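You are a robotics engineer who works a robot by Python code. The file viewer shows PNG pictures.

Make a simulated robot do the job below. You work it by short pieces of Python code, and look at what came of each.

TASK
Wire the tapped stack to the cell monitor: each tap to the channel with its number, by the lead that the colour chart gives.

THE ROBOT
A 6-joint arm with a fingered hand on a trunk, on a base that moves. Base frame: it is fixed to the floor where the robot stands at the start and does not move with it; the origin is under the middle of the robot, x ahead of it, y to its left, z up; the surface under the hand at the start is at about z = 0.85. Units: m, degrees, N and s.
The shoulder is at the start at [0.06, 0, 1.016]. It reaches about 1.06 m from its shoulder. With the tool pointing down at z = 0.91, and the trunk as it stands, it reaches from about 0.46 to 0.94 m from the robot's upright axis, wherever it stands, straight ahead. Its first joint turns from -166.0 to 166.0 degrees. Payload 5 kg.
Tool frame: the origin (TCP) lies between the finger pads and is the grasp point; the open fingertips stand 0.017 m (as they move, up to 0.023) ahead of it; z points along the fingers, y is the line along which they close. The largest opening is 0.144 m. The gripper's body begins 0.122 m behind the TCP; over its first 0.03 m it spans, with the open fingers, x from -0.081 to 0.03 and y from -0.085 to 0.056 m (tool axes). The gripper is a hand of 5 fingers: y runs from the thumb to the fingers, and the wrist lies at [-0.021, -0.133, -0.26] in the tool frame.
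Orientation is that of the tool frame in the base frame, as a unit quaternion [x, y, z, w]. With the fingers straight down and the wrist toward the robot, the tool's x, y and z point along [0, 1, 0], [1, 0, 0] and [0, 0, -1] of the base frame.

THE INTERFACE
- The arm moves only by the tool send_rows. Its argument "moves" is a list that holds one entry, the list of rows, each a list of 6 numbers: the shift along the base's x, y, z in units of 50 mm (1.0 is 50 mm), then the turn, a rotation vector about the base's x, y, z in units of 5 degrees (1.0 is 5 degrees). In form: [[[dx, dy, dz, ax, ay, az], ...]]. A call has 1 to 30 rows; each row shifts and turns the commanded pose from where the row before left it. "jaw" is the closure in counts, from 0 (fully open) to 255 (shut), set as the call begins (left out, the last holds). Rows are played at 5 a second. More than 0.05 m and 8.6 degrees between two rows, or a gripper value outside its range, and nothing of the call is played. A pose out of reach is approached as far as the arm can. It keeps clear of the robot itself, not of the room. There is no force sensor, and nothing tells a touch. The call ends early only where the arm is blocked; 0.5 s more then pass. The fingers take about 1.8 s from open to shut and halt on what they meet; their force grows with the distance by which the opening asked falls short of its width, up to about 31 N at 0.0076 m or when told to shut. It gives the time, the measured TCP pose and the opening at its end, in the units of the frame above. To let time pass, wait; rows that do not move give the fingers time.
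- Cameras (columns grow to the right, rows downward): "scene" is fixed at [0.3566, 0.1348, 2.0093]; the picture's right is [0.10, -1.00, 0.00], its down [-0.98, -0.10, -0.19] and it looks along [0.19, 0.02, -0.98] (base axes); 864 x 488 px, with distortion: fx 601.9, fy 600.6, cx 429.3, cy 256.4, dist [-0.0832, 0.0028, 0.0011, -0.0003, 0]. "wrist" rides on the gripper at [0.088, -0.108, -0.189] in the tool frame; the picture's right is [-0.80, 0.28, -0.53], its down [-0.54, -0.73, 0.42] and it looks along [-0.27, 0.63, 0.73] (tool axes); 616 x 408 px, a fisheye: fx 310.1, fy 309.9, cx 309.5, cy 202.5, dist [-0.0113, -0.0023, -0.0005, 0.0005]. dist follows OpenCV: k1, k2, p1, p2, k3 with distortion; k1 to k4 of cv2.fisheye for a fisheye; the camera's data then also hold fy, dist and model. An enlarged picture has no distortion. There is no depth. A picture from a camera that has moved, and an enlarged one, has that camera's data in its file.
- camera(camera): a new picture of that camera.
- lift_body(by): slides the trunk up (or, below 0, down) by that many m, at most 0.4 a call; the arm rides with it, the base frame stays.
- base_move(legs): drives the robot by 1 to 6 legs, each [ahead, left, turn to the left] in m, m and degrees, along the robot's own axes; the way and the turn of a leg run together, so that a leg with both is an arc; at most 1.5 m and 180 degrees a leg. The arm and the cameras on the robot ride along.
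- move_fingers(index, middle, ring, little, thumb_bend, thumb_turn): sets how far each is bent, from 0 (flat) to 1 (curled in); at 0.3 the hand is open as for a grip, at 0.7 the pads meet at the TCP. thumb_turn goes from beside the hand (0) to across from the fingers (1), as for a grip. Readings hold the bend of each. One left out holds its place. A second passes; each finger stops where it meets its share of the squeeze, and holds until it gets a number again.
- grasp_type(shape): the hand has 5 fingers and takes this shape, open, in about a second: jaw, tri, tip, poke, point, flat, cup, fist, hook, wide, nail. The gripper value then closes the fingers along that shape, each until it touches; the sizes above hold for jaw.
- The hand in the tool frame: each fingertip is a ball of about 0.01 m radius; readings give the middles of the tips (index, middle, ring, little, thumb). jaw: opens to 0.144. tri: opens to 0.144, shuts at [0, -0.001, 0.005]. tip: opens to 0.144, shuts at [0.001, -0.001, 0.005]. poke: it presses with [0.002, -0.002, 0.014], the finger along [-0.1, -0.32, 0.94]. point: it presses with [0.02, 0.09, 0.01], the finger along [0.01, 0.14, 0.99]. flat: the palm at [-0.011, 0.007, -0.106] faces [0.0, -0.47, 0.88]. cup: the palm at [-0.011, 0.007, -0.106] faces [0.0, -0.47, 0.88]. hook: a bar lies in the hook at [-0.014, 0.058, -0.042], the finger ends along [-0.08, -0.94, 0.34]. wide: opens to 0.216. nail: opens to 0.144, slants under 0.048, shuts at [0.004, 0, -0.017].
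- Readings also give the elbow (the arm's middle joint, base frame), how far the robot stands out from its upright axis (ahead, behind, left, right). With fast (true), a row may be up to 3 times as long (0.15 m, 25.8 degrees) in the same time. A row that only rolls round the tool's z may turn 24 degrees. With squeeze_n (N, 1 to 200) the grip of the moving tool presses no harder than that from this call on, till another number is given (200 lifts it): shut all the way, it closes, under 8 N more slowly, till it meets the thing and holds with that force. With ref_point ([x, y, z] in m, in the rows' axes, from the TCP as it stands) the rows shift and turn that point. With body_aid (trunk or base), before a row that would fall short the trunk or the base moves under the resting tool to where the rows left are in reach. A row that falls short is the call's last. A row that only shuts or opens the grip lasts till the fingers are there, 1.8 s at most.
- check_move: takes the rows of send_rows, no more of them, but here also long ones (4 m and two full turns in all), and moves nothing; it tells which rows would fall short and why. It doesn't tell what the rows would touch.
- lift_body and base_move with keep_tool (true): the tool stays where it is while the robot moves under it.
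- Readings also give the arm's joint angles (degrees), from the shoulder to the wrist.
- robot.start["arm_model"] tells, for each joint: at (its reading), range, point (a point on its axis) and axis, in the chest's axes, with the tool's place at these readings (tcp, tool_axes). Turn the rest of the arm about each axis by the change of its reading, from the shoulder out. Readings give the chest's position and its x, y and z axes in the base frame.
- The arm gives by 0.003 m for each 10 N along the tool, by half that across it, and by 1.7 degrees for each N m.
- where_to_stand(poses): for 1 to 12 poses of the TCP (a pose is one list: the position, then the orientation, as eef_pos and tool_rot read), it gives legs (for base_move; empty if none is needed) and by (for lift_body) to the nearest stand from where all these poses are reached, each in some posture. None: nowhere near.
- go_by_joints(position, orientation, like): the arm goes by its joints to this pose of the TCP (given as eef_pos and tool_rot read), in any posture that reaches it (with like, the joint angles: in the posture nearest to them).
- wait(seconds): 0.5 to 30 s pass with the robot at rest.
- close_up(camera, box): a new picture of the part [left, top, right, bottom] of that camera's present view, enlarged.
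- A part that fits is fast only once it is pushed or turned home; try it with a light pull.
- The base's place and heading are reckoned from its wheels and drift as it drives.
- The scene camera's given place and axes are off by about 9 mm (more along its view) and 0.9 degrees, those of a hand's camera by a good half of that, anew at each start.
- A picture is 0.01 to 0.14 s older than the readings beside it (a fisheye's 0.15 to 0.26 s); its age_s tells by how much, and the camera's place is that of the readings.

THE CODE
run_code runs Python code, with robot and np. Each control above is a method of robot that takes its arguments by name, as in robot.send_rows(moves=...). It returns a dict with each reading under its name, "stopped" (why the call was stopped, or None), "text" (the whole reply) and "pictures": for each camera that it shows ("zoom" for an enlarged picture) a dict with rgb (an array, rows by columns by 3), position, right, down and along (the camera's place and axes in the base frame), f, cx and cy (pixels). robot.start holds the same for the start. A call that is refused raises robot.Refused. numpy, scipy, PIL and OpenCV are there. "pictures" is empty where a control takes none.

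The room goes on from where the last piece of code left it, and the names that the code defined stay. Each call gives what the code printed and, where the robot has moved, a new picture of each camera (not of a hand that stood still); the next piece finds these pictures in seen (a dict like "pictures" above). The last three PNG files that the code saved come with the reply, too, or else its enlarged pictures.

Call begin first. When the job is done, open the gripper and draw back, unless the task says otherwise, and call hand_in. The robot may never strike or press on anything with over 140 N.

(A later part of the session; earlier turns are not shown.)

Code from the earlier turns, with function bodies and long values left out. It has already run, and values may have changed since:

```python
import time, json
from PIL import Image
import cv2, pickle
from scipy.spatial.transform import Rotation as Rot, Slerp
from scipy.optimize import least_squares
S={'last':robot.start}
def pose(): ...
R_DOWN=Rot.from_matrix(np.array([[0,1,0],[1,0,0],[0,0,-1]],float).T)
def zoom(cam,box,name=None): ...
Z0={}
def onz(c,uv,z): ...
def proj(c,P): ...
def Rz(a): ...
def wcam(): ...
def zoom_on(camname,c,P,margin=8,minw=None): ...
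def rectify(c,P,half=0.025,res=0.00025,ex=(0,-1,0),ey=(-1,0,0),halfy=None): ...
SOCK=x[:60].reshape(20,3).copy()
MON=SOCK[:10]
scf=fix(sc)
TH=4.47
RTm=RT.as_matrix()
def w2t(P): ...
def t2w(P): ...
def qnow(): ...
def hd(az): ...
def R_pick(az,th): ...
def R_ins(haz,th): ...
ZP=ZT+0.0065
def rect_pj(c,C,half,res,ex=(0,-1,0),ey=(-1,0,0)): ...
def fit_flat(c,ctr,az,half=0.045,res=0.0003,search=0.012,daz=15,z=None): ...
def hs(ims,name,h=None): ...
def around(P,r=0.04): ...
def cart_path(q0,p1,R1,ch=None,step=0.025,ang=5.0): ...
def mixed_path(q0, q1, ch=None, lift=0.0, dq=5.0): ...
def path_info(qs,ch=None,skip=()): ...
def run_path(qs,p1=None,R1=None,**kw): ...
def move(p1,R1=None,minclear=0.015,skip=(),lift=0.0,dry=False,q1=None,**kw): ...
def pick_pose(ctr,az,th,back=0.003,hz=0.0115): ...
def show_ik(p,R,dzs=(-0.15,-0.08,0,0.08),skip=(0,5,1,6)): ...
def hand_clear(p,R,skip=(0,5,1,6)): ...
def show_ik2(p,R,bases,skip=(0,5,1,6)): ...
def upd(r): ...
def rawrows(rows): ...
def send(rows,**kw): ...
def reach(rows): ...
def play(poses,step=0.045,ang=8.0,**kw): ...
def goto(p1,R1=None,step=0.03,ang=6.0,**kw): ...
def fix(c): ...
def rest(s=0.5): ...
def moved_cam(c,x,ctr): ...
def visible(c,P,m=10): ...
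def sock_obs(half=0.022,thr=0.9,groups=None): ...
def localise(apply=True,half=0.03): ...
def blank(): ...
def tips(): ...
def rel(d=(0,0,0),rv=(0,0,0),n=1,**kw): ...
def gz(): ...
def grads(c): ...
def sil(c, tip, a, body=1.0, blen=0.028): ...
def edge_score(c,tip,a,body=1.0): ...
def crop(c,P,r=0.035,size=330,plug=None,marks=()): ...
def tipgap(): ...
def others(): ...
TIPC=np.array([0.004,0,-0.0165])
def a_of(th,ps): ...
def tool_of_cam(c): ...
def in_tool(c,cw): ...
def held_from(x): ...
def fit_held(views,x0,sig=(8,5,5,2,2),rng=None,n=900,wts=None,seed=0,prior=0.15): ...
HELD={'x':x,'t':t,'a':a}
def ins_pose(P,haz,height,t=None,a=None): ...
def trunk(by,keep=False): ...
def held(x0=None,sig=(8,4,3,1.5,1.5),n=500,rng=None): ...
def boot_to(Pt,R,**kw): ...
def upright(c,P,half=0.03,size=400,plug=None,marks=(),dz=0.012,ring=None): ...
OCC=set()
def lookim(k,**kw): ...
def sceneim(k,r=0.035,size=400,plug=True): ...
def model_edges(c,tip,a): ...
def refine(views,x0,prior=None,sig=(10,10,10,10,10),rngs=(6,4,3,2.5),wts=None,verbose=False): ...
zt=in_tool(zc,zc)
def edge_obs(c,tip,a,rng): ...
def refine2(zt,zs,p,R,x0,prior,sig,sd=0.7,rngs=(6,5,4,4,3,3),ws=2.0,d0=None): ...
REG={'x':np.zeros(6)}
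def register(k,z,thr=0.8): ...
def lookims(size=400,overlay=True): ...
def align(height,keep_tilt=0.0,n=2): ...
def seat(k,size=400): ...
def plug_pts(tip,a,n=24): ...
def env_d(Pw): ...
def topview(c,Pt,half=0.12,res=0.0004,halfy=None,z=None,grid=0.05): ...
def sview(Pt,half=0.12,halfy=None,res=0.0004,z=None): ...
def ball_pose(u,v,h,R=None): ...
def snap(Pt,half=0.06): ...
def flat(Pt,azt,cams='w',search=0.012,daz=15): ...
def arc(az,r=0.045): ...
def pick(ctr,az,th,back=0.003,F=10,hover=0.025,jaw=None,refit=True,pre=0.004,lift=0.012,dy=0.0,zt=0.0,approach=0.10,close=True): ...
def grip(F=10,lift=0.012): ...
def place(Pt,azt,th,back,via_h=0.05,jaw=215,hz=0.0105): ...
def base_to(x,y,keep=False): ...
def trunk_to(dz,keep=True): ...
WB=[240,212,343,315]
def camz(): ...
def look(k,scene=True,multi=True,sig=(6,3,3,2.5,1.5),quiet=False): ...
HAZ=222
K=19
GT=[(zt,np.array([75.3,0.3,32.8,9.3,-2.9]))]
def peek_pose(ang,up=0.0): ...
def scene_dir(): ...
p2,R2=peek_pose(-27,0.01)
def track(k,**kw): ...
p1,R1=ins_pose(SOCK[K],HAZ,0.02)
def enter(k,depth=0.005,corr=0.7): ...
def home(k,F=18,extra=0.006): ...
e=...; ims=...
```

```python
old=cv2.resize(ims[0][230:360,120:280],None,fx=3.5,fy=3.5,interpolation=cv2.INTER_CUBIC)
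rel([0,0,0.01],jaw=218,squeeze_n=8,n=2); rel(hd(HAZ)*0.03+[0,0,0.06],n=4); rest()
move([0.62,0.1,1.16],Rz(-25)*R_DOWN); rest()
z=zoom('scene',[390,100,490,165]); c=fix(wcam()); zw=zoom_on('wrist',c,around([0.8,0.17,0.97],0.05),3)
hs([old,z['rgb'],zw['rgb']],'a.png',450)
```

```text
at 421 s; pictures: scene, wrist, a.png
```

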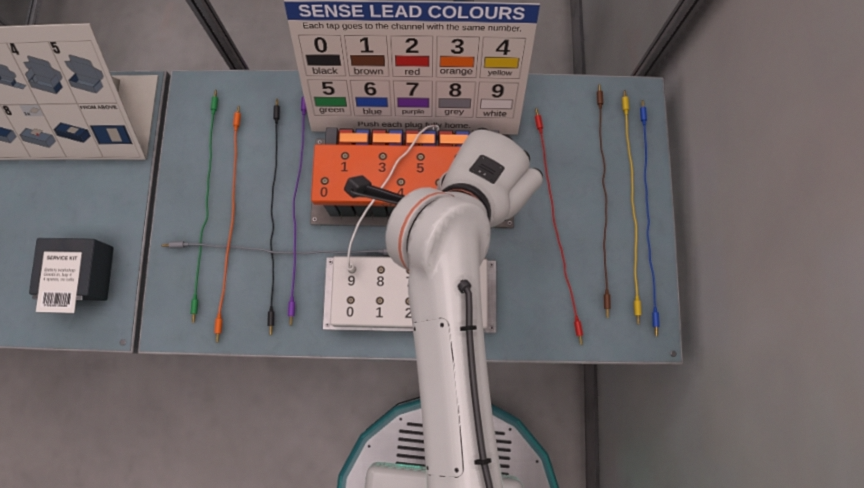

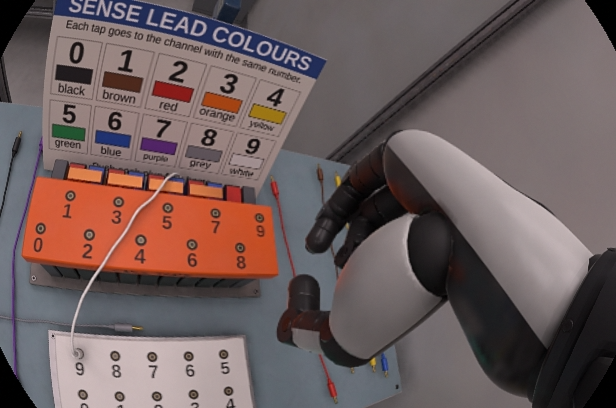

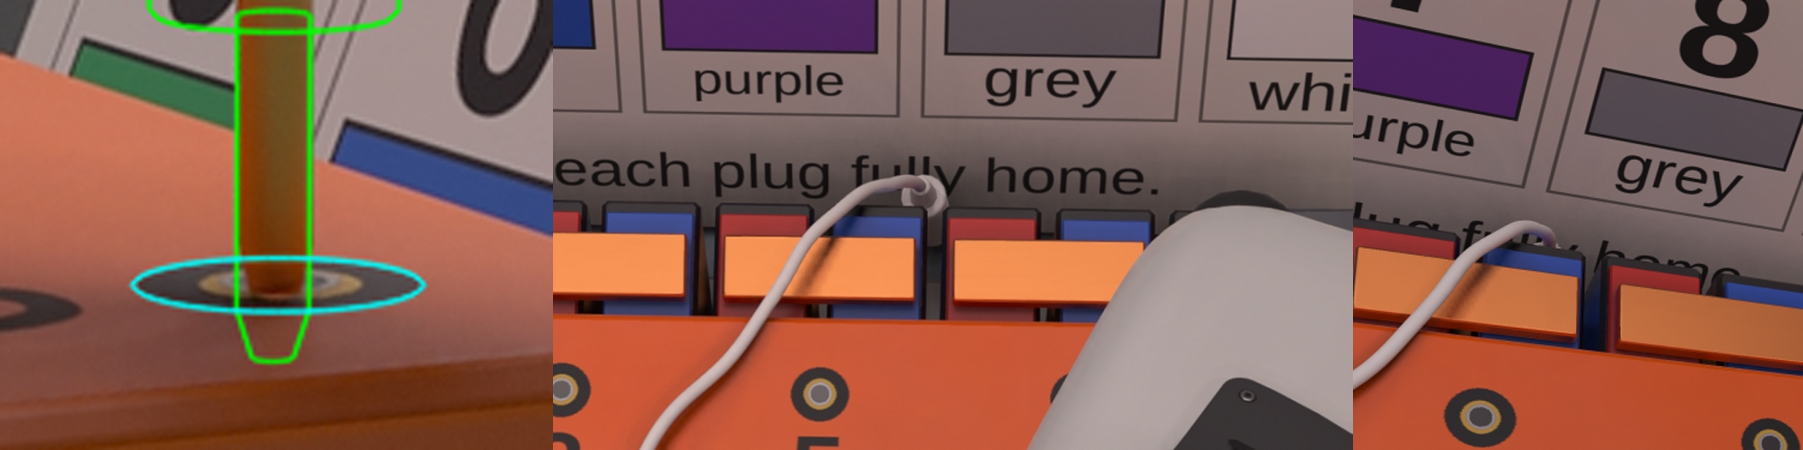

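```python
cA=fix(wcam()); zA=fix(zoom('wrist',[50,150,270,370]))
move([0.66,0.42,1.12],Rz(-70)*R_DOWN); rest()
cB=fix(wcam()); zS=fix(zoom('scene',[330,110,460,285]))
zB=fix(zoom_on('wrist',cB,np.array([[0.535,0.3,0.93],[0.82,0.16,0.98],[0.66,0.25,1.0]]),15))
hs([zA['rgb'],zS['rgb'],zB['rgb']],'a.png',486)
```

```text
Traceback (most recent call last):
  File "code70", line 3, in <module>
    move([0.66,0.42,1.12],Rz(-70)*R_DOWN); rest()
    ~~~~^^^^^^^^^^^^^^^^^^^^^^^^^^^^^^^^^
  File "code18", line 46, in move
    if best is None: raise RuntimeError(f'no path {cands}')
                     ^^^^^^^^^^^^^^^^^^^^^^^^^^^^^^^^^^^^^^
RuntimeError: no path [None]
at 421 s; pictures: 686_zoom.png
```

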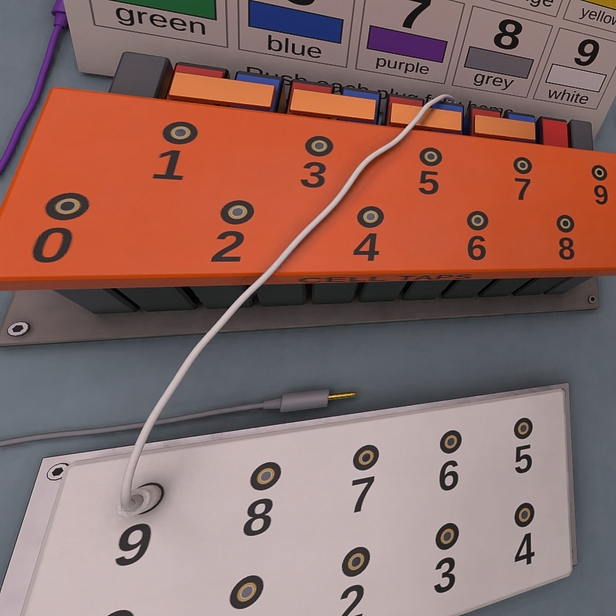

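```python
move([0.64,0.08,1.10],R_ins(215,55)); rest()
cB=fix(wcam()); zS=fix(zoom('scene',[330,110,460,285]))
zB=fix(zoom_on('wrist',cB,np.array([[0.535,0.3,0.93],[0.82,0.16,0.98],[0.66,0.25,1.0]]),15))
uvA=[(128,495),(147,428),(183,372),(222,320),(262,281),(300,237),(345,188),(395,143),(420,113),(440,98)]
im=np.ascontiguousarray(np.asarray(zB['rgb']).copy())
for i,uv in enumerate(uvA):
    P=np.array([onz(zA,uv,z)[0] for z in np.arange(0.93,1.021,0.01)]); q=proj(zB,P)
    for j,qq in enumerate(q): cv2.circle(im,tuple(np.round(qq).astype(int).tolist()),2 if j!=5 else 3,(0,255,0) if j!=5 else (0,0,255),-1)
    print(i,np.round(w2t(P[5]),3))
Image.fromarray(cv2.resize(im,None,fx=1.4,fy=1.4)).save('a.png')
```

```text
0 [0.561 0.25  0.98 ]
1 [0.589 0.25  0.98 ]
2 [0.613 0.241 0.98 ]
3 [0.638 0.231 0.98 ]
4 [0.659 0.217 0.98 ]
5 [0.685 0.202 0.98 ]
6 [0.719 0.183 0.98 ]
7 [0.755 0.157 0.98 ]
8 [0.783 0.142 0.98 ]
9 [0.798 0.129 0.98 ]
at 433 s; pictures: scene, wrist, a.png
```

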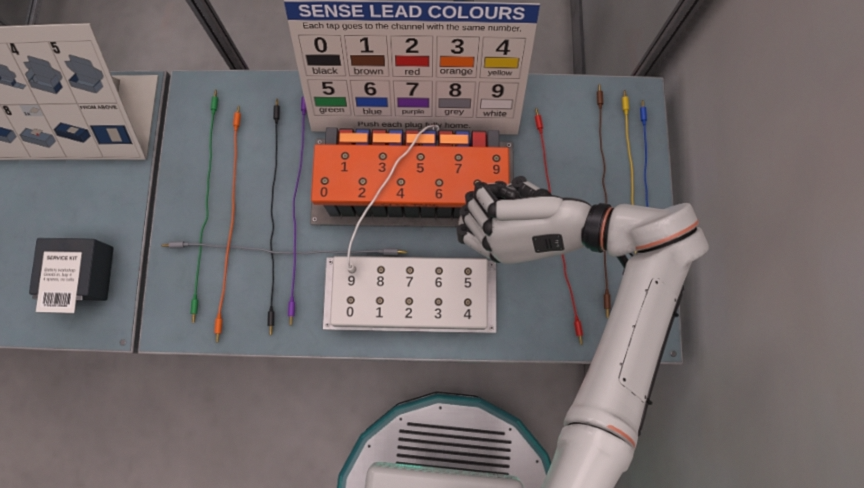

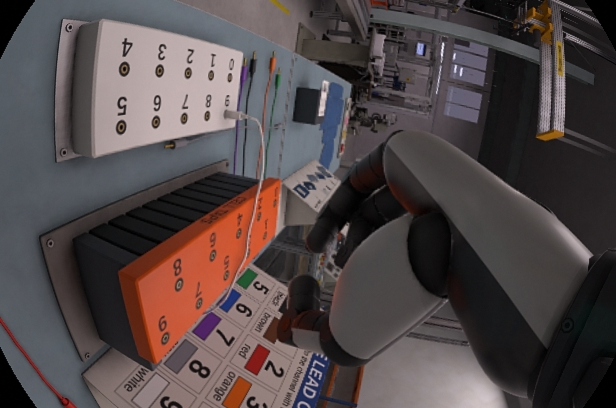

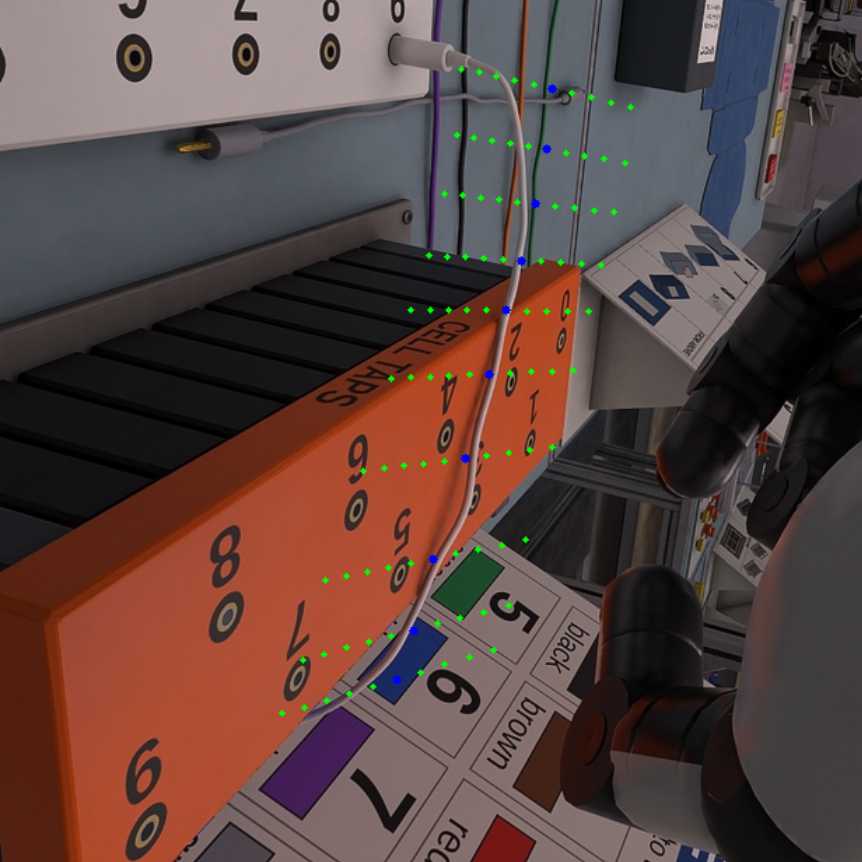

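```python
def pinch_pose(Pt,azt,th=90):
    R=R_pick(azt+TH,th); return t2w(Pt)-R.apply(TIPC),R
for P in ([0.63,0.234,0.965],[0.815,0.13,1.10],[0.78,0.35,1.12],[0.55,0.6,0.98]):
    show_ik2(*pinch_pose(P,0 if P[1]<0.3 else 30),[(-0.005,0.05,0)])
move([0.58,0.15,1.15],Rz(0)*R_DOWN)
move(*pinch_pose([0.63,0.234,1.05],0)); rel(jaw=205)
move(*pinch_pose([0.63,0.234,0.965],0),minclear=0.003); rest()
hs([gz()['rgb']],'a.png',400)
```

```text
(-0.005, 0.05, 0) [([-35, 34, 73, -69, 115, 86], (0.0263, 'stack', 2))]
   (-0.005, 0.05, 0) []
   (-0.005, 0.05, 0) []
   (-0.005, 0.05, 0) []
at 449 s; pictures: scene, wrist, a.png
```

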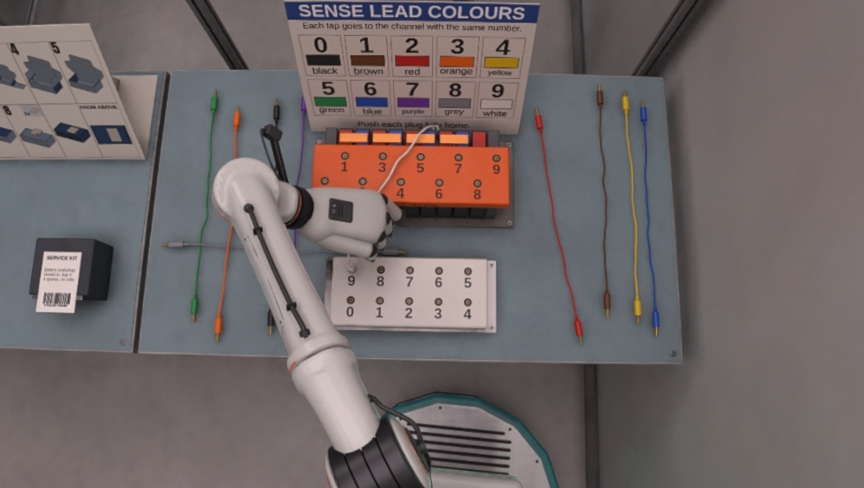

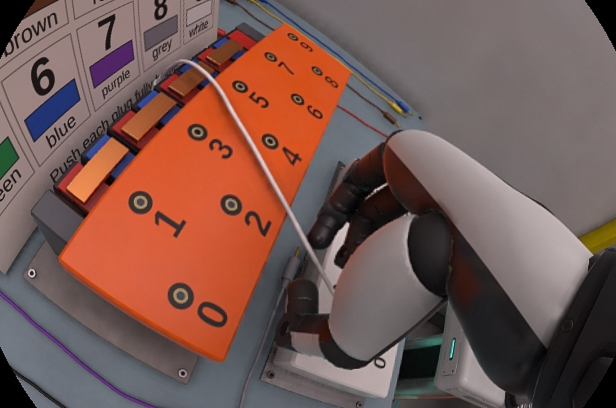

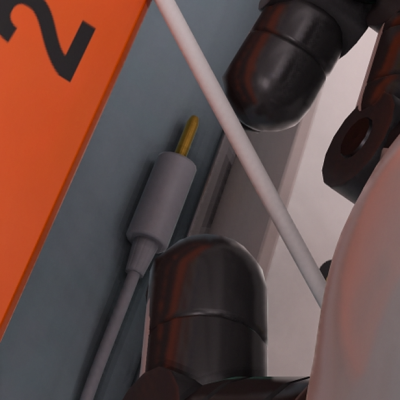

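```python
rel(jaw=254,squeeze_n=3); rest(1); print(tipgap())
for P,az,th in (([0.72,0.185,1.015],10,70),([0.81,0.13,1.03],15,60),([0.815,0.13,1.10],15,60),([0.78,0.35,1.12],45,60),([0.65,0.52,1.08],70,70),([0.55,0.6,0.98],80,80),([0.55,0.57,0.90],90,90)):
    print(P); show_ik2(*pinch_pose(P,az,th),[(-0.005,0.05,0),(-0.005,0.05,0.12)])
hs([gz()['rgb']],'a.png',300)
```

```text
17.2
[0.72, 0.185, 1.015]
   (-0.005, 0.05, 0) [([-30, 25, 82, -68, 85, 102], (0.0444, 'stack', 12))]
   (-0.005, 0.05, 0.12) [([-30, 32, 90, -68, 72, 117], (0.0444, 'stack', 12))]
[0.81, 0.13, 1.03]
   (-0.005, 0.05, 0) [([-21, 28, 79, -66, 65, 106], (0.0484, 'stack', 14))]
   (-0.005, 0.05, 0.12) [([-21, 35, 86, -72, 55, 124], (0.0484, 'stack', 14))]
[0.815, 0.13, 1.1]
   (-0.005, 0.05, 0) [([-21, 27, 70, -64, 73, 96], (0.1184, 'stack', 14))]
   (-0.005, 0.05, 0.12) [([-21, 31, 82, -68, 61, 113], (0.1184, 'stack', 14))]
[0.78, 0.35, 1.12]
   (-0.005, 0.05, 0) [([-34, 26, 69, -53, 62, 82], (0.1384, 'stack', 14))]
   (-0.005, 0.05, 0.12) [([-34, 29, 81, -59, 48, 100], (0.1385, 'stack', 14))]
[0.65, 0.52, 1.08]
   (-0.005, 0.05, 0) [([-49, 26, 72, -49, 62, 67], (0.1574, 'stack', 14))]
   (-0.005, 0.05, 0.12) [([-49, 30, 84, -53, 47, 84], (0.1574, 'stack', 14))]
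[0.55, 0.6, 0.98]
   (-0.005, 0.05, 0) [([-60, 31, 76, -55, 63, 70], (0.1326, 'kit', 7))]
   (-0.005, 0.05, 0.12) [([-60, 38, 83, -59, 51, 85], (0.1326, 'kit', 7))]
[0.55, 0.57, 0.9]
   (-0.005, 0.05, 0) [([-59, 34, 82, -56, 56, 63], (0.0665, 'table', 10))]
   (-0.005, 0.05, 0.12) [([-59, 43, 86, -62, 46, 79], (0.0665, 'table', 10))]
at 452 s; pictures: scene, wrist, a.png
```

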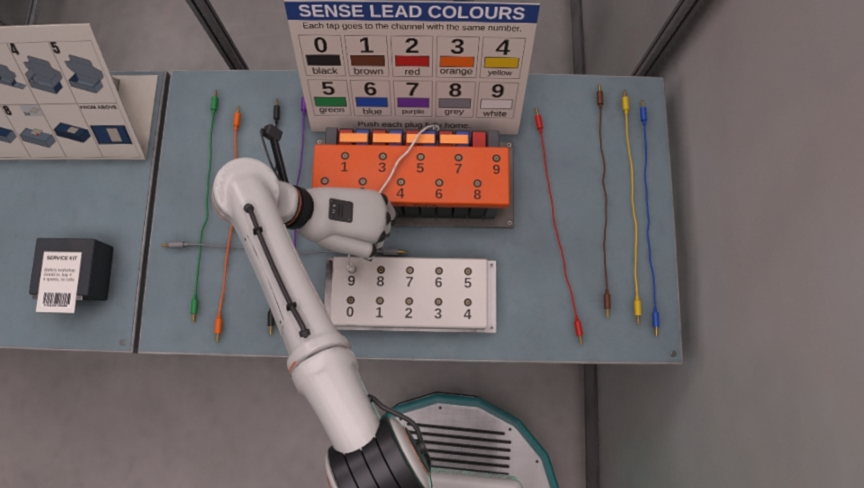

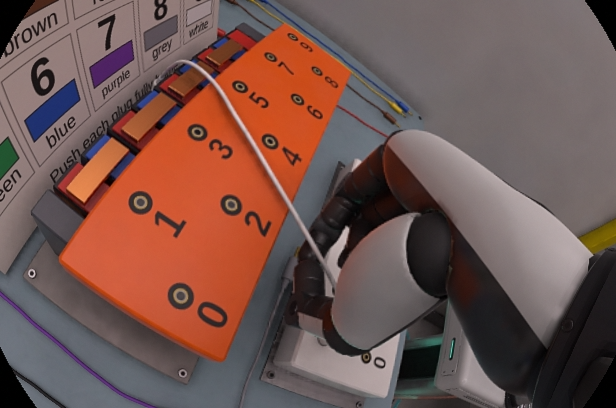

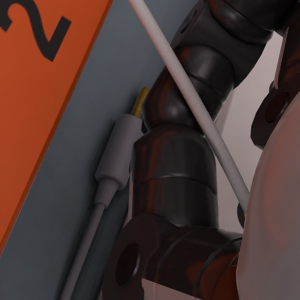

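```python
ims=[]
goto(*pinch_pose([0.635,0.23,0.998],0),step=0.01)
goto(*pinch_pose([0.71,0.19,1.0],5,75),step=0.012); rest(); ims.append(zoom('wrist',[130,80,410,360])['rgb'])
goto(*pinch_pose([0.785,0.145,1.01],10,68),step=0.012); rest(); ims.append(zoom('wrist',[130,80,410,360])['rgb'])
hs(ims,'a.png',400)
```

```text
at 459 s; pictures: scene, wrist, a.png
```

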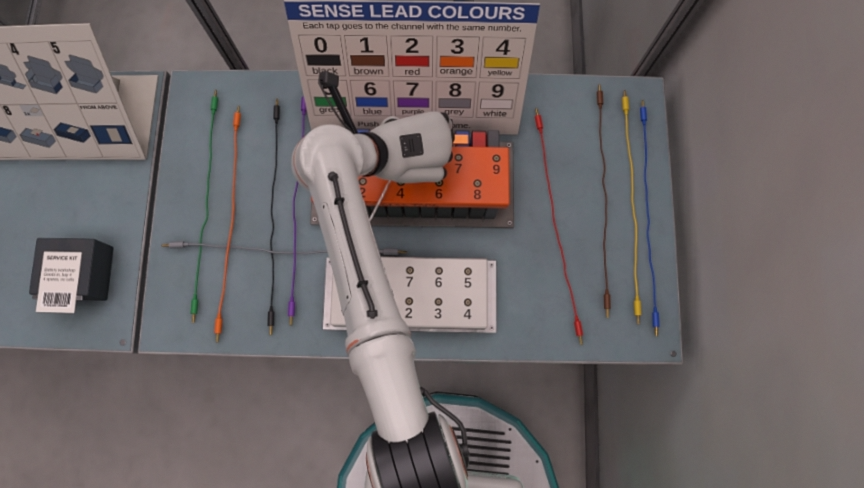

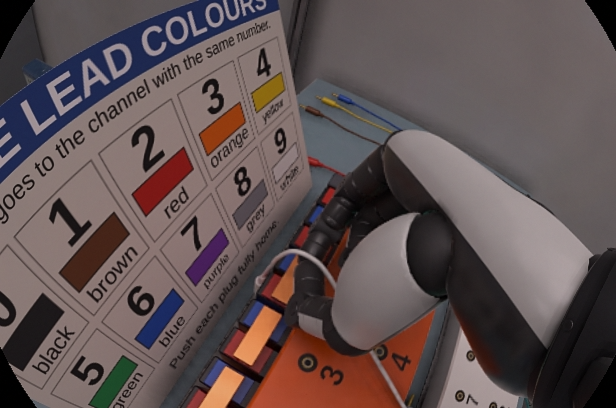

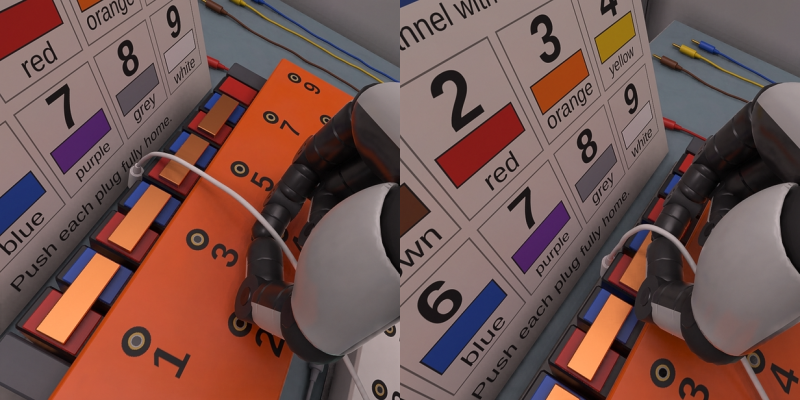

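```python
ims=[]
goto(*pinch_pose([0.80,0.137,1.05],10,68),step=0.01); rest(); ims.append(zoom('wrist',[190,170,370,350])['rgb'])
goto(*pinch_pose([0.795,0.14,1.09],12,68),step=0.01); rest(); ims.append(zoom('wrist',[190,170,370,350])['rgb'])
hs(ims,'a.png',400)
```

```text
at 465 s; pictures: scene, wrist, a.png
```

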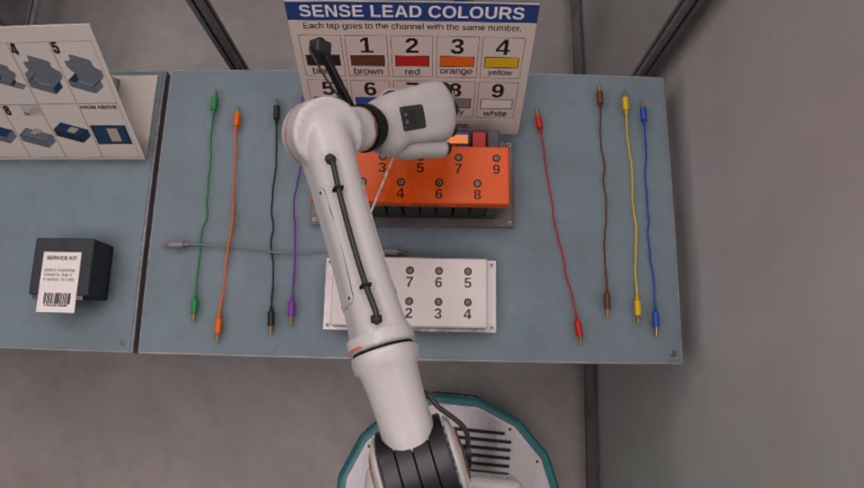

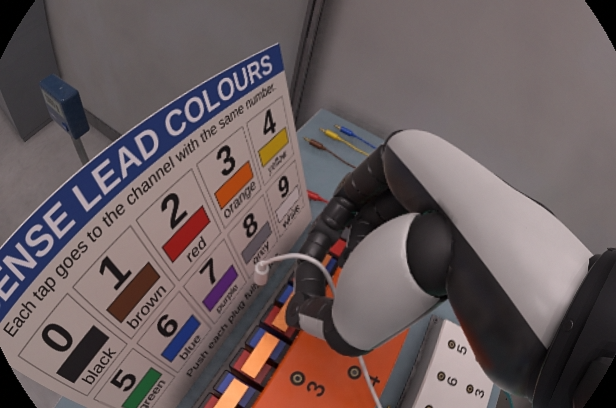

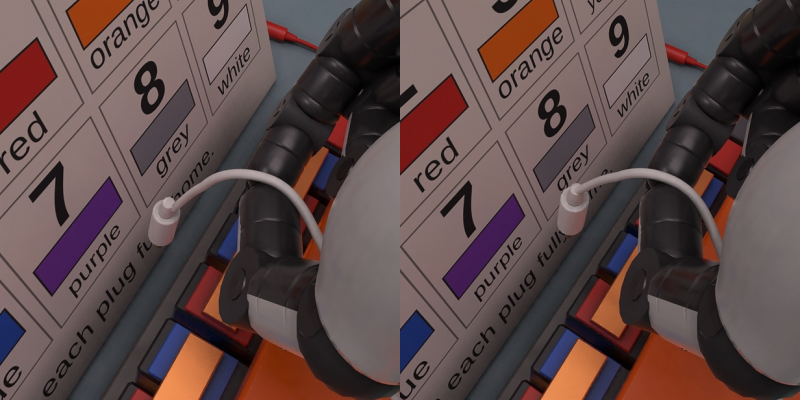

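```python
B9=w2t(MON[9])+[0,0,0.045]
path=[([0.79,0.15,1.115],15,68),([0.785,0.26,1.15],30,68),([0.76,0.38,1.14],48,68),([0.68,0.50,1.09],68,72),([0.58,0.565,1.02],82,78)]
print([round(float(np.linalg.norm(np.array(P)-B9)),3) for P,_,_ in path])
for P,az,th in path: goto(*pinch_pose(P,az,th),step=0.018,ang=4)
rest(2)
c=fix(wcam()); z=fix(zoom('wrist',[190,170,370,350])); zs=fix(zoom('scene',[110,200,254,300]))
hs([z['rgb'],zs['rgb']],'a.png',400)
```

```text
[0.31, 0.309, 0.309, 0.309, 0.317]
at 477 s; pictures: scene, wrist, a.png
```

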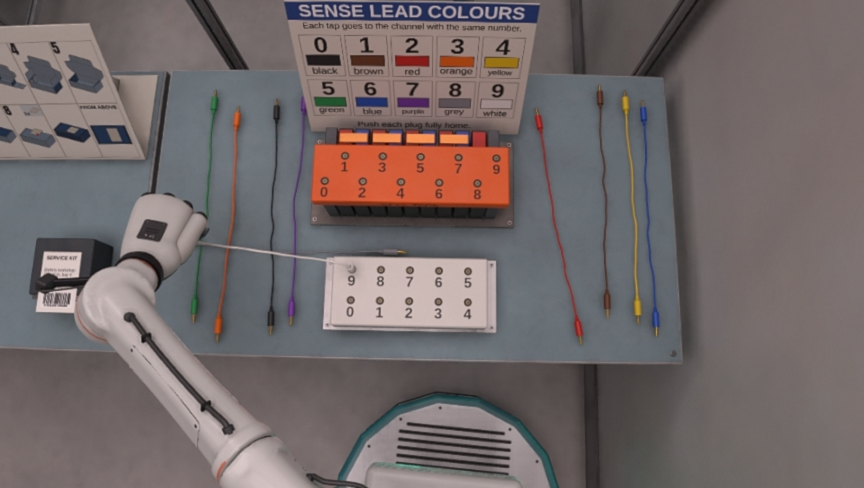

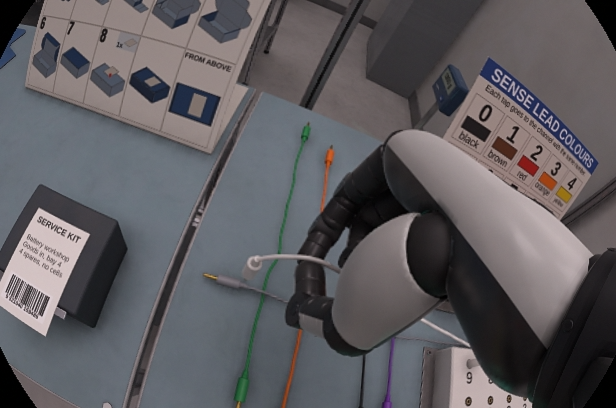

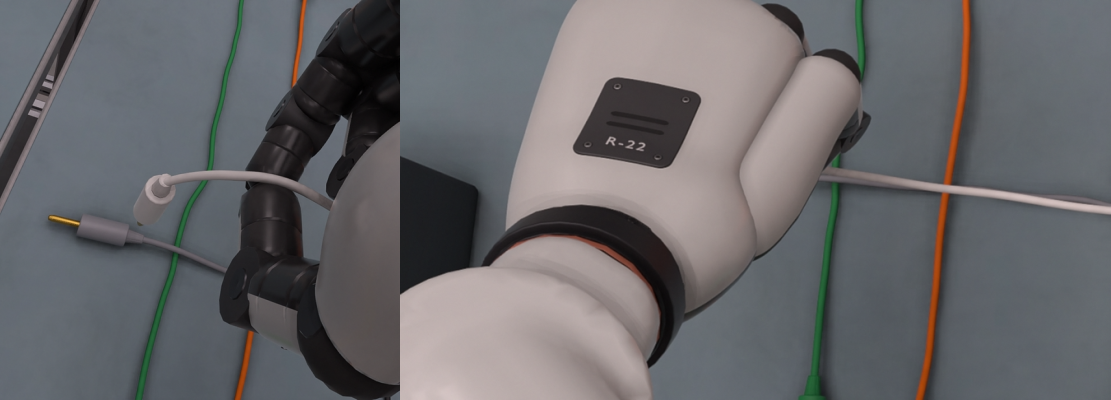

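```python
ims=[]
goto(*pinch_pose([0.546,0.578,0.935],88,82),step=0.012); rest(1); ims.append(zoom('wrist',[190,170,370,350])['rgb'])
goto(*pinch_pose([0.546,0.55,0.90],90,85),step=0.008); goto(*pinch_pose([0.546,0.535,0.872],90,88),step=0.008); rest(); ims.append(zoom('wrist',[190,170,370,350])['rgb'])
rel(jaw=200,squeeze_n=8); rest(); rel([0,0,0.06],n=4); rest()
ims.append(snap((0.548,0.59)))
hs(ims,'a.png',400)
```

```text
at 488 s; pictures: scene, wrist, a.png
```

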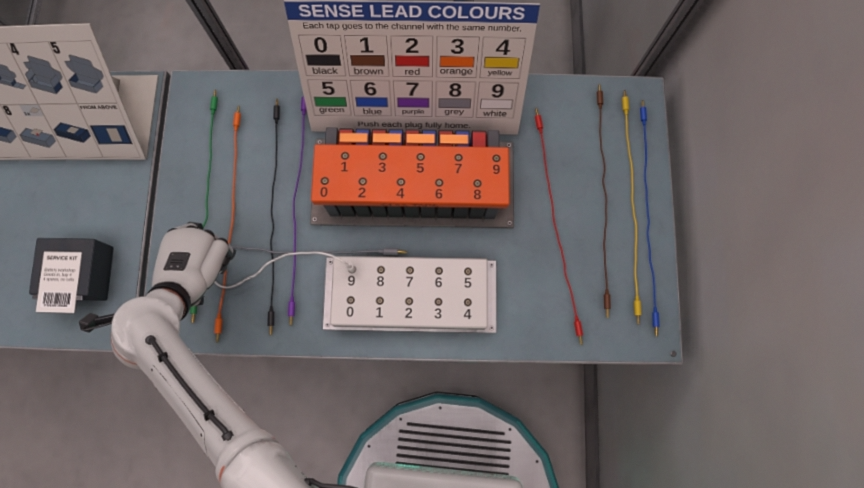

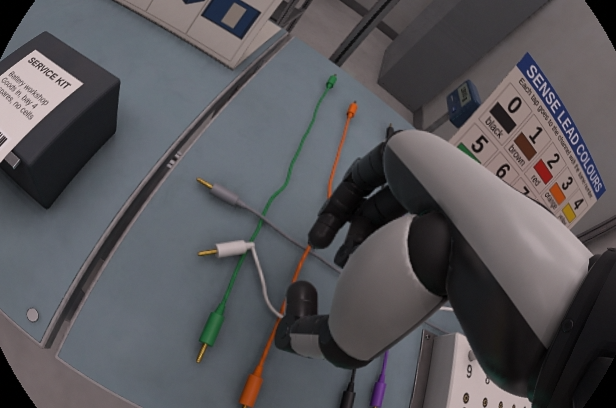

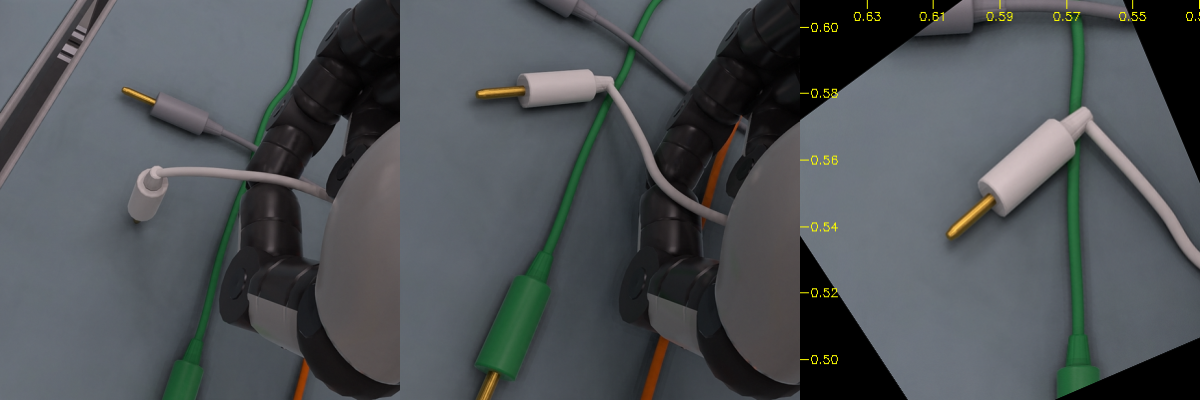

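```python
EX,EY=-RTm[:,1],-RTm[:,0]
TEX={}
for k in range(20):
    c=fix(Z0['mon' if k<10 else 'stack']); C=SOCK[k]+EY*0.01
    TEX[k]=(rectify(c,C,0.03,0.0002,EX,EY)[0][...,0].astype(np.float32),C)
LM=[(k,0,SOCK[k],0.0095,0.0095) for k in range(20)]+[(k,1,SOCK[k]+EY*0.0212,0.010,0.0118) for k in range(20)]
def lm_match(z,lm,rng):
    k,kind,P,hx,hy=lm; tex,C=TEX[k]
    cor=np.array([P+EX*a*hx+EY*b*hy for a,b in((-1,-1),(1,-1),(1,1),(-1,1))]); uv=proj(z,cor)
    lo=np.floor(uv.min(0)).astype(int); hi=np.ceil(uv.max(0)).astype(int)+1; H,W=z['rgb'].shape[:2]
    if lo.min()<rng+1 or hi[0]>W-rng-1 or hi[1]>H-rng-1: return None
    tp=np.c_[(cor-C)@EX,(cor-C)@EY]/0.0002+150; ss=3
    Hm=cv2.getPerspectiveTransform(tp.astype(np.float32),((uv-lo)*ss+(ss-1)/2).astype(np.float32)); sz=hi-lo
    T=cv2.resize(cv2.warpPerspective(tex,Hm,(int(sz[0]*ss),int(sz[1]*ss)),flags=cv2.INTER_LINEAR,borderMode=cv2.BORDER_REPLICATE),(int(sz[0]),int(sz[1])),interpolation=cv2.INTER_AREA)
    T=cv2.GaussianBlur(T,(0,0),0.7)
    M=np.zeros(T.shape,np.uint8); cv2.fillConvexPoly(M,np.round((uv-lo)*16).astype(np.int32),1,8,4)
    I=np.asarray(z['rgb'])[lo[1]-rng:hi[1]+rng,lo[0]-rng:hi[0]+rng,0].astype(np.float32)
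    m=cv2.matchTemplate(I,T,cv2.TM_CCOEFF_NORMED,mask=M.astype(np.float32)); m[~np.isfinite(m)]=0
    j,i=np.unravel_index(np.argmax(m),m.shape)
    if not(0<j<m.shape[0]-1 and 0<i<m.shape[1]-1): return None
    n=m[j-1:j+2,i-1:i+2].astype(float); g=np.array([n[1,2]-n[1,0],n[2,1]-n[0,1]])/2
    Hs=np.array([[n[1,2]-2*n[1,1]+n[1,0],(n[2,2]-n[2,0]-n[0,2]+n[0,0])/4],[0,n[2,1]-2*n[1,1]+n[0,1]]]); Hs[1,0]=Hs[0,1]
    if np.linalg.det(Hs)<=0: return None
    d=np.clip(-np.linalg.solve(Hs,g),-1.5,1.5)
    return proj(z,P)[0]+np.array([i,j])-rng+d,float(m[j,i])
def register(k,z,thr=0.9,nz=4,verbose=False):
    c=fix(wcam()); ctr=SOCK[k] if k is not None else pose()[0]; x=np.r_[REG['x'][:3],0,0,0]; obs=[]
    cand=[l for l in LM if not(l[1]==0 and l[0] in OCC) and visible(c,l[2],15)[0] and (c['position'][2]-l[2][2])/np.linalg.norm(c['position']-l[2])>0.09 and np.linalg.norm(proj(c,l[2])[0]-[309,202])<260]
    def run(zz,cands):
        done=[]
        for l in cands:
            zm=moved_cam(zz,x,ctr); dist=np.linalg.norm(l[2]-zz['position']); rng=int(0.004*zz['f']/max(0.1,(l[2]-zz['position'])@zz['along']))+2
            try: r=lm_match(zm,l,min(rng,40))
            except cv2.error: r=None
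            if r is not None:
                done.append(l)
                if r[1]>thr: obs.append((zz,l,r[0],r[1]))
        return [l for l in cands if not any(l is d for d in done)]
    cand=run(z,cand)
    for _ in range(nz):
        if not cand: break
        uv=proj(c,np.array([l[2] for l in cand])); cnt=[(np.abs(uv-u).max(1)<42).sum() for u in uv]; g=np.abs(uv-uv[int(np.argmax(cnt))]).max(1)<42
        zz=fix(zoom_on('wrist',c,np.array([l[2] for l,b in zip(cand,g) if b]),24,103)); gl=[l for l,b in zip(cand,g) if b]
        cand=[l for l in run(zz,cand) if not any(l is d for d in gl)]
    x0=x.copy()
    def f(x): return np.concatenate([(proj(moved_cam(zz,x,ctr),l[2])[0]-uv)/(0.12*np.linalg.norm(proj(zz,l[2]+0.001*np.array(zz['right']))[0]-proj(zz,l[2])[0])**0.5) for zz,l,uv,s in obs]+[(x[:3]-x0[:3]*0.6)/0.0012,x[3:]/0.002])
    s=least_squares(f,x0,x_scale=0.001,loss='cauchy'); x=s.x
    sd=np.sqrt(np.diag(np.linalg.inv(s.jac.T@s.jac)))[:3]*1000
    REG['sd']=np.round(sd,2); REG['rms']=round(float(np.median(np.abs(s.fun[:2*len(obs)]))),2) if obs else None
    if verbose: print([(l[0],l[1],round(sc_,2)) for _,l,_,sc_ in obs],np.round(s.fun,1))
    if len(obs)>2: REG['x']=x
    return moved_cam(z,x,ctr),[len(obs)]*min(len(obs),2),x
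PCw=t2w([0.558,0.582,ZP])
f=flat((0.558,0.582),134)
ims=pick(f[0],f[1],90,back=-0.007,jaw=222,F=8,approach=0.07)
hs(ims,'a.png',330)
```

```text
flat w [0.5577 0.5817] az_t 131.5 score 10.7
refit shift mm [-1.6 -0.6  0. ] daz 0.0 score 8.2
down [1.8 0.8 1.3] (array([ 0.0045,  0.0204, -0.0164]), array([ 0.0023, -0.021 , -0.0181]))
grip gap 28.1 26.7 z [ 1.6  0.1 12.7]
at 499 s; pictures: scene, wrist, a.png
```

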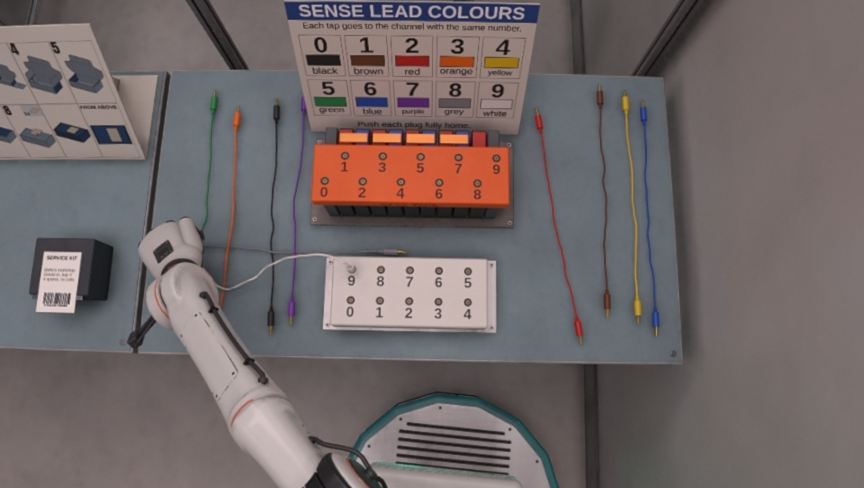

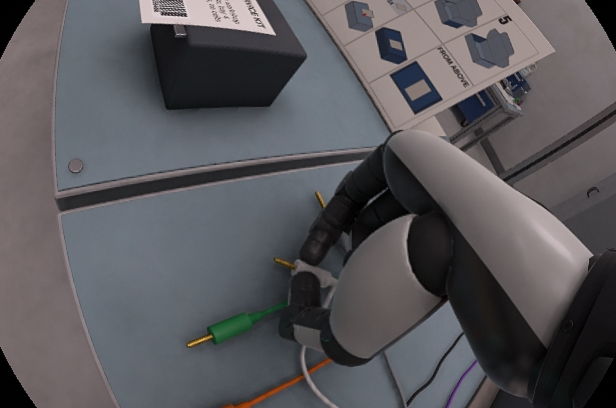

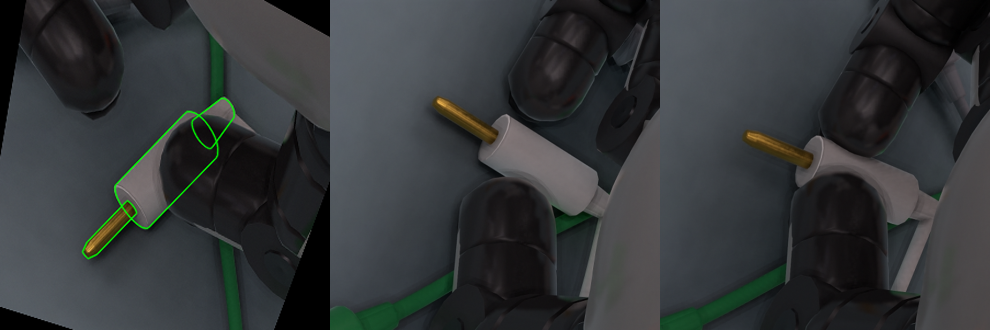

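```python
place((0.552,0.604),90,90,-0.007)
f=flat((0.552,0.604),88)
rel([0,0,0.03],n=2); trunk_to(-0.15); rest()
ims=pick(f[0],f[1],59,back=0.004,F=9,jaw=218,approach=0.06)
HELD['x']=np.array([59,-4,36,7.5,-1.0]); look(None,scene=False); ims+=lookims()
hs([ims[0],ims[1]]+ims[3:],'a.png',330)
```

```text
flat w [0.5473 0.6056] az_t 99.0 score 7.0
refit shift mm [ 0.  -0.2  0. ] daz 0.0 score 9.4
down [ 0.5 -0.   0.8] (array([ 0.0041,  0.0211, -0.0164]), array([ 0.0032, -0.0221, -0.0175]))
grip gap 30.1 29.1 z [ 0.1 -0.7 12.1]
look [] reg [0. 0. 0.] d [0. 0. 0.] held [56.3 -4.  35.4  6.9  1.2] [67.] gap 29.1 | err [0. 0. 0.] far,left [0. 0.] tilt [-17.   54.6]
at 523 s; pictures: scene, wrist, a.png
```

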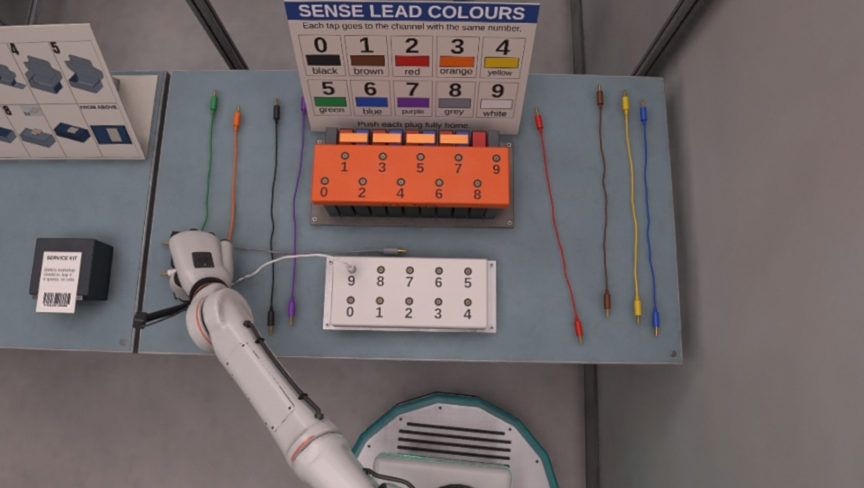

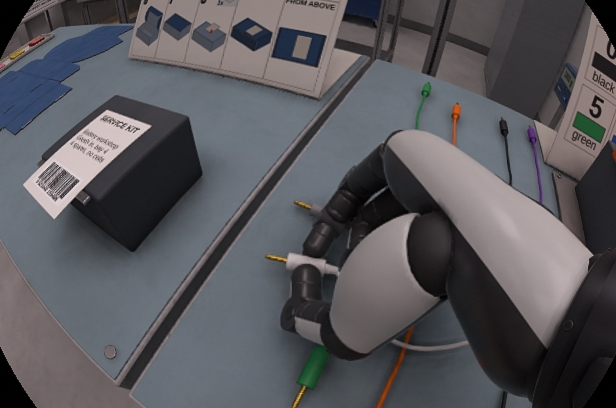

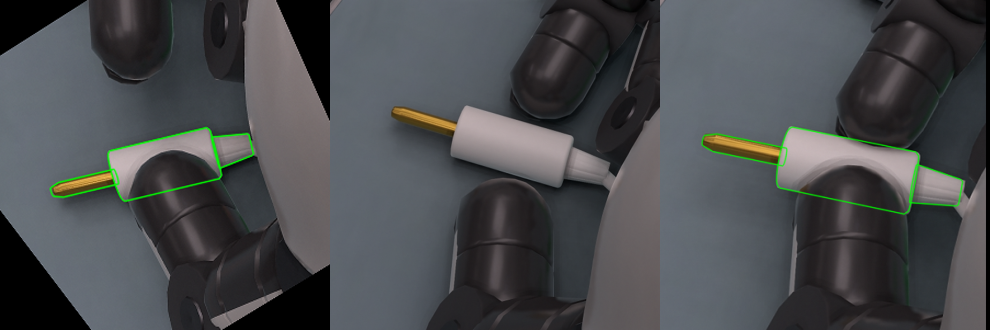

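```python
HAZ=222; K=19; REG['x']=np.zeros(6)
p,R=pose(); move(p+[0.01,-0.05,0.12],R)
move([0.58,0.3,1.16],Rz(10)*R_DOWN); trunk_to(0.0)
p1,R1=ins_pose(SOCK[K],HAZ,0.06); move(p1+[-0.05,0.05,0],R1); rest(); look(None,scene=False)
p1,R1=ins_pose(SOCK[K],HAZ,0.02); move(p1,R1); rest()
t0=time.time(); register(K,fix(zoom('wrist',WB)),verbose=True); print(REG,time.time()-t0)
look(K,scene=False); print(S['look']['alts'],REG['sd'])
hs(lookims(),'a.png')
```

```text
look [] reg [0. 0. 0.] d [0. 0. 0.] held [60.  -4.3 35.2  6.4 -0.2] [57.] gap 27.8 | err [0. 0. 0.] far,left [0. 0.] tilt [-2.4 -2.6]
[(10, 0, 0.95), (11, 0, 0.97), (13, 0, 0.96), (14, 0, 0.96), (15, 0, 0.97), (16, 0, 0.95), (17, 0, 0.98), (18, 0, 0.96), (10, 1, 0.95), (11, 1, 0.98), (13, 1, 0.98), (14, 1, 0.93), (15, 1, 0.99), (16, 1, 0.99), (17, 1, 0.99), (18, 1, 0.97), (1, 0, 0.93), (5, 0, 0.96), (6, 0, 0.95), (7, 0, 0.95), (8, 0, 0.95), (7, 1, 0.98), (8, 1, 0.98), (9, 1, 0.96), (19, 0, 0.93), (19, 1, 0.98)] [-0.5 -0.3 -1.1  0.2 -0.1  0.5  0.8  0.2 -0.2 -0.4  0.8  0.1 -0.1 -0.8  0.3 -0.   0.3 -1.9 -0.6  0.1  0.3  0.5  1.3  1.3  0.1 -0.2  1.3  0.5  0.4 -0.7  0.5
  1.5 -0.6  1.  -2.4  0.2 -1.5  0.  -0.4 -0.2 -0.1 -0.2  0.2 -0.7  0.3  0.1  1.4  0.  -1.5 -0.2 -1.2 -0.1  2.3  0.2  0.5  1.  -1.5 -1.1]
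{'x': array([ 0.0027,  0.0002,  0.0006,  0.0019, -0.0029, -0.0023]), 'sd': array([0.03, 0.06, 0.04]), 'rms': 0.41} 12.751032590866089
look [28, 28] reg [2.7 0.2 0.6] d [0. 0. 0.] held [59.8 -3.9 35.2  8.3  0.7] [54.] gap 26.7 | err [ 1.9  4.5 19.6] far,left [ 4.9 -0.2] tilt [0.1 0.9]
[(array([59.8, -3.9, 35.2,  8.3,  0.7]), 53), (array([59.8, -3.9, 35.2,  8.3,  0.7]), 53)] [0.03 0.09 0.04]
at 545 s; pictures: scene, wrist, a.png
```

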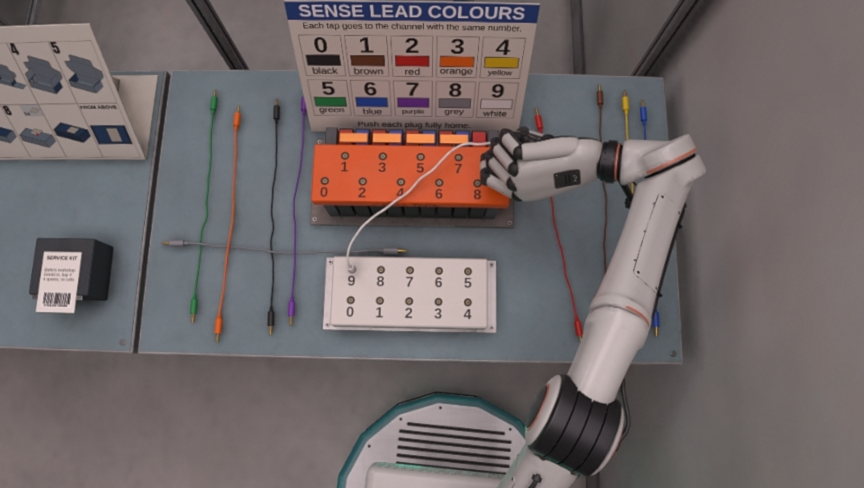

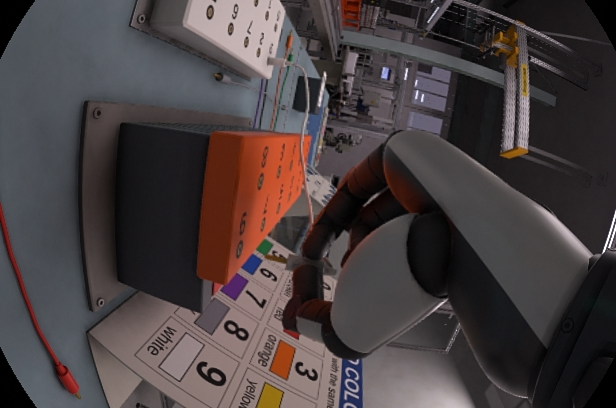

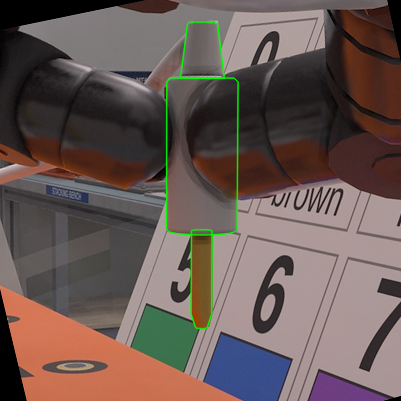

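```python
def look(k,scene=True,multi=True,sig=(6,3,3,2.5,1.5),quiet=False,reg=None):
    z=fix(zoom('wrist',WB))
    if (k is not None) if reg is None else reg: zc,js,xr=register(k,z)
    else: zc,js,xr=z,[],np.zeros(6)
    zt=in_tool(z,z); p,R=tool_of_cam(zc); good=len(js)>1 and REG['sd'].max()<0.35
    zs=fix(zoom_on('scene',scf,around(p+R@(HELD['t']-0.027*HELD['a']),0.02),3,120)) if scene else None
    x0=HELD['x'].copy(); prior=x0.copy()
    starts=[x0]
    if multi:
        xc=np.array(fit_held([zt],prior,sig=sig,n=250)[0])
        starts=[x0,xc]+[xc+[dt,-0.55*dt,0,o,0.53*o] for o,dt in (((-2,0),(2,0),(1.5,5),(-1.5,-5)) if scene else ())]
    rs=[refine2(zt,zs,p,R,s,prior,sig,sd=0.25 if good else 1.2) for s in starts]
    x,sc_,tot=max(rs,key=lambda r:r[2]); t,a=held_from(x[:5]); HELD.update(x=x[:5],t=t,a=a)
    tip=p+x[5:]/1000+R@t; a=R@a; P=SOCK[k] if k is not None else tip; e=tip-P
    v=P-zc['position']; v[2]=0; v/=np.linalg.norm(v); l=np.cross([0,0,1],v)
    zc=dict(zc); zc['position']=zc['position']+x[5:]/1000
    if not quiet: print('look lm',js[:1],REG.get('sd') if js else '','d',np.round(x[5:],1),'held',np.round(x[:5],1),np.round(sc_),'gap',tipgap(),*(('| err',np.round(e*1000,1),'far,left',np.round([e@v*1000,e@l*1000],1),'tilt',np.round(np.degrees(a[:2]),1)) if k is not None else ()))
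    S['look']=dict(zc=zc,zs=zs,zt=zt,tip=tip,a=a,e=e,v=v,l=l,p=p,R=R,k=k,sc=sc_,alts=[(np.round(r[0][:5],1),round(r[2])) for r in rs])
    return e,a
ZT_A=S['look']['zt']
p2,R2=peek_pose(-27,0.06); p2=p2+[-0.04,0.04,0]
move(p2,R2); rest(); print(scene_dir())
look(None,reg=True); print(S['look']['alts'])
hs(lookims(),'a.png')
```

```text
Traceback (most recent call last):
  File "code81", line 21, in <module>
    ZT_A=S['look']['zt']
         ~~~~~~~~~^^^^^^
KeyError: 'zt'
at 545 s; pictures: none, as the robot has not moved
```

```python
ZT_A=in_tool(S['look']['zc'],S['look']['zc'])
p2,R2=peek_pose(-27,0.06); p2=p2+[-0.04,0.04,0]
move(p2,R2); rest(); print(scene_dir())
look(None,reg=True); print(S['look']['alts'])
hs(lookims(),'a.png')
```

```text
[-10.6  20. ]
look lm [9] [0.12 0.13 0.03] d [-0.1  0.  -0. ] held [61.  -3.  35.1  7.2  0. ] [61. 44.] gap 26.7
[(array([61. , -3. , 35.1,  7.2,  0. ]), 149), (array([61. , -3. , 35.1,  7.2,  0. ]), 149), (array([61. , -3. , 35.1,  7.2,  0. ]), 149), (array([55.8, -0.3, 36.4, 10.9,  1.9]), 74), (array([61. , -3. , 35.1,  7.2,  0. ]), 149), (array([61. , -3. , 35.1,  7.2,  0. ]), 149)]
at 547 s; pictures: scene, wrist, a.png
```

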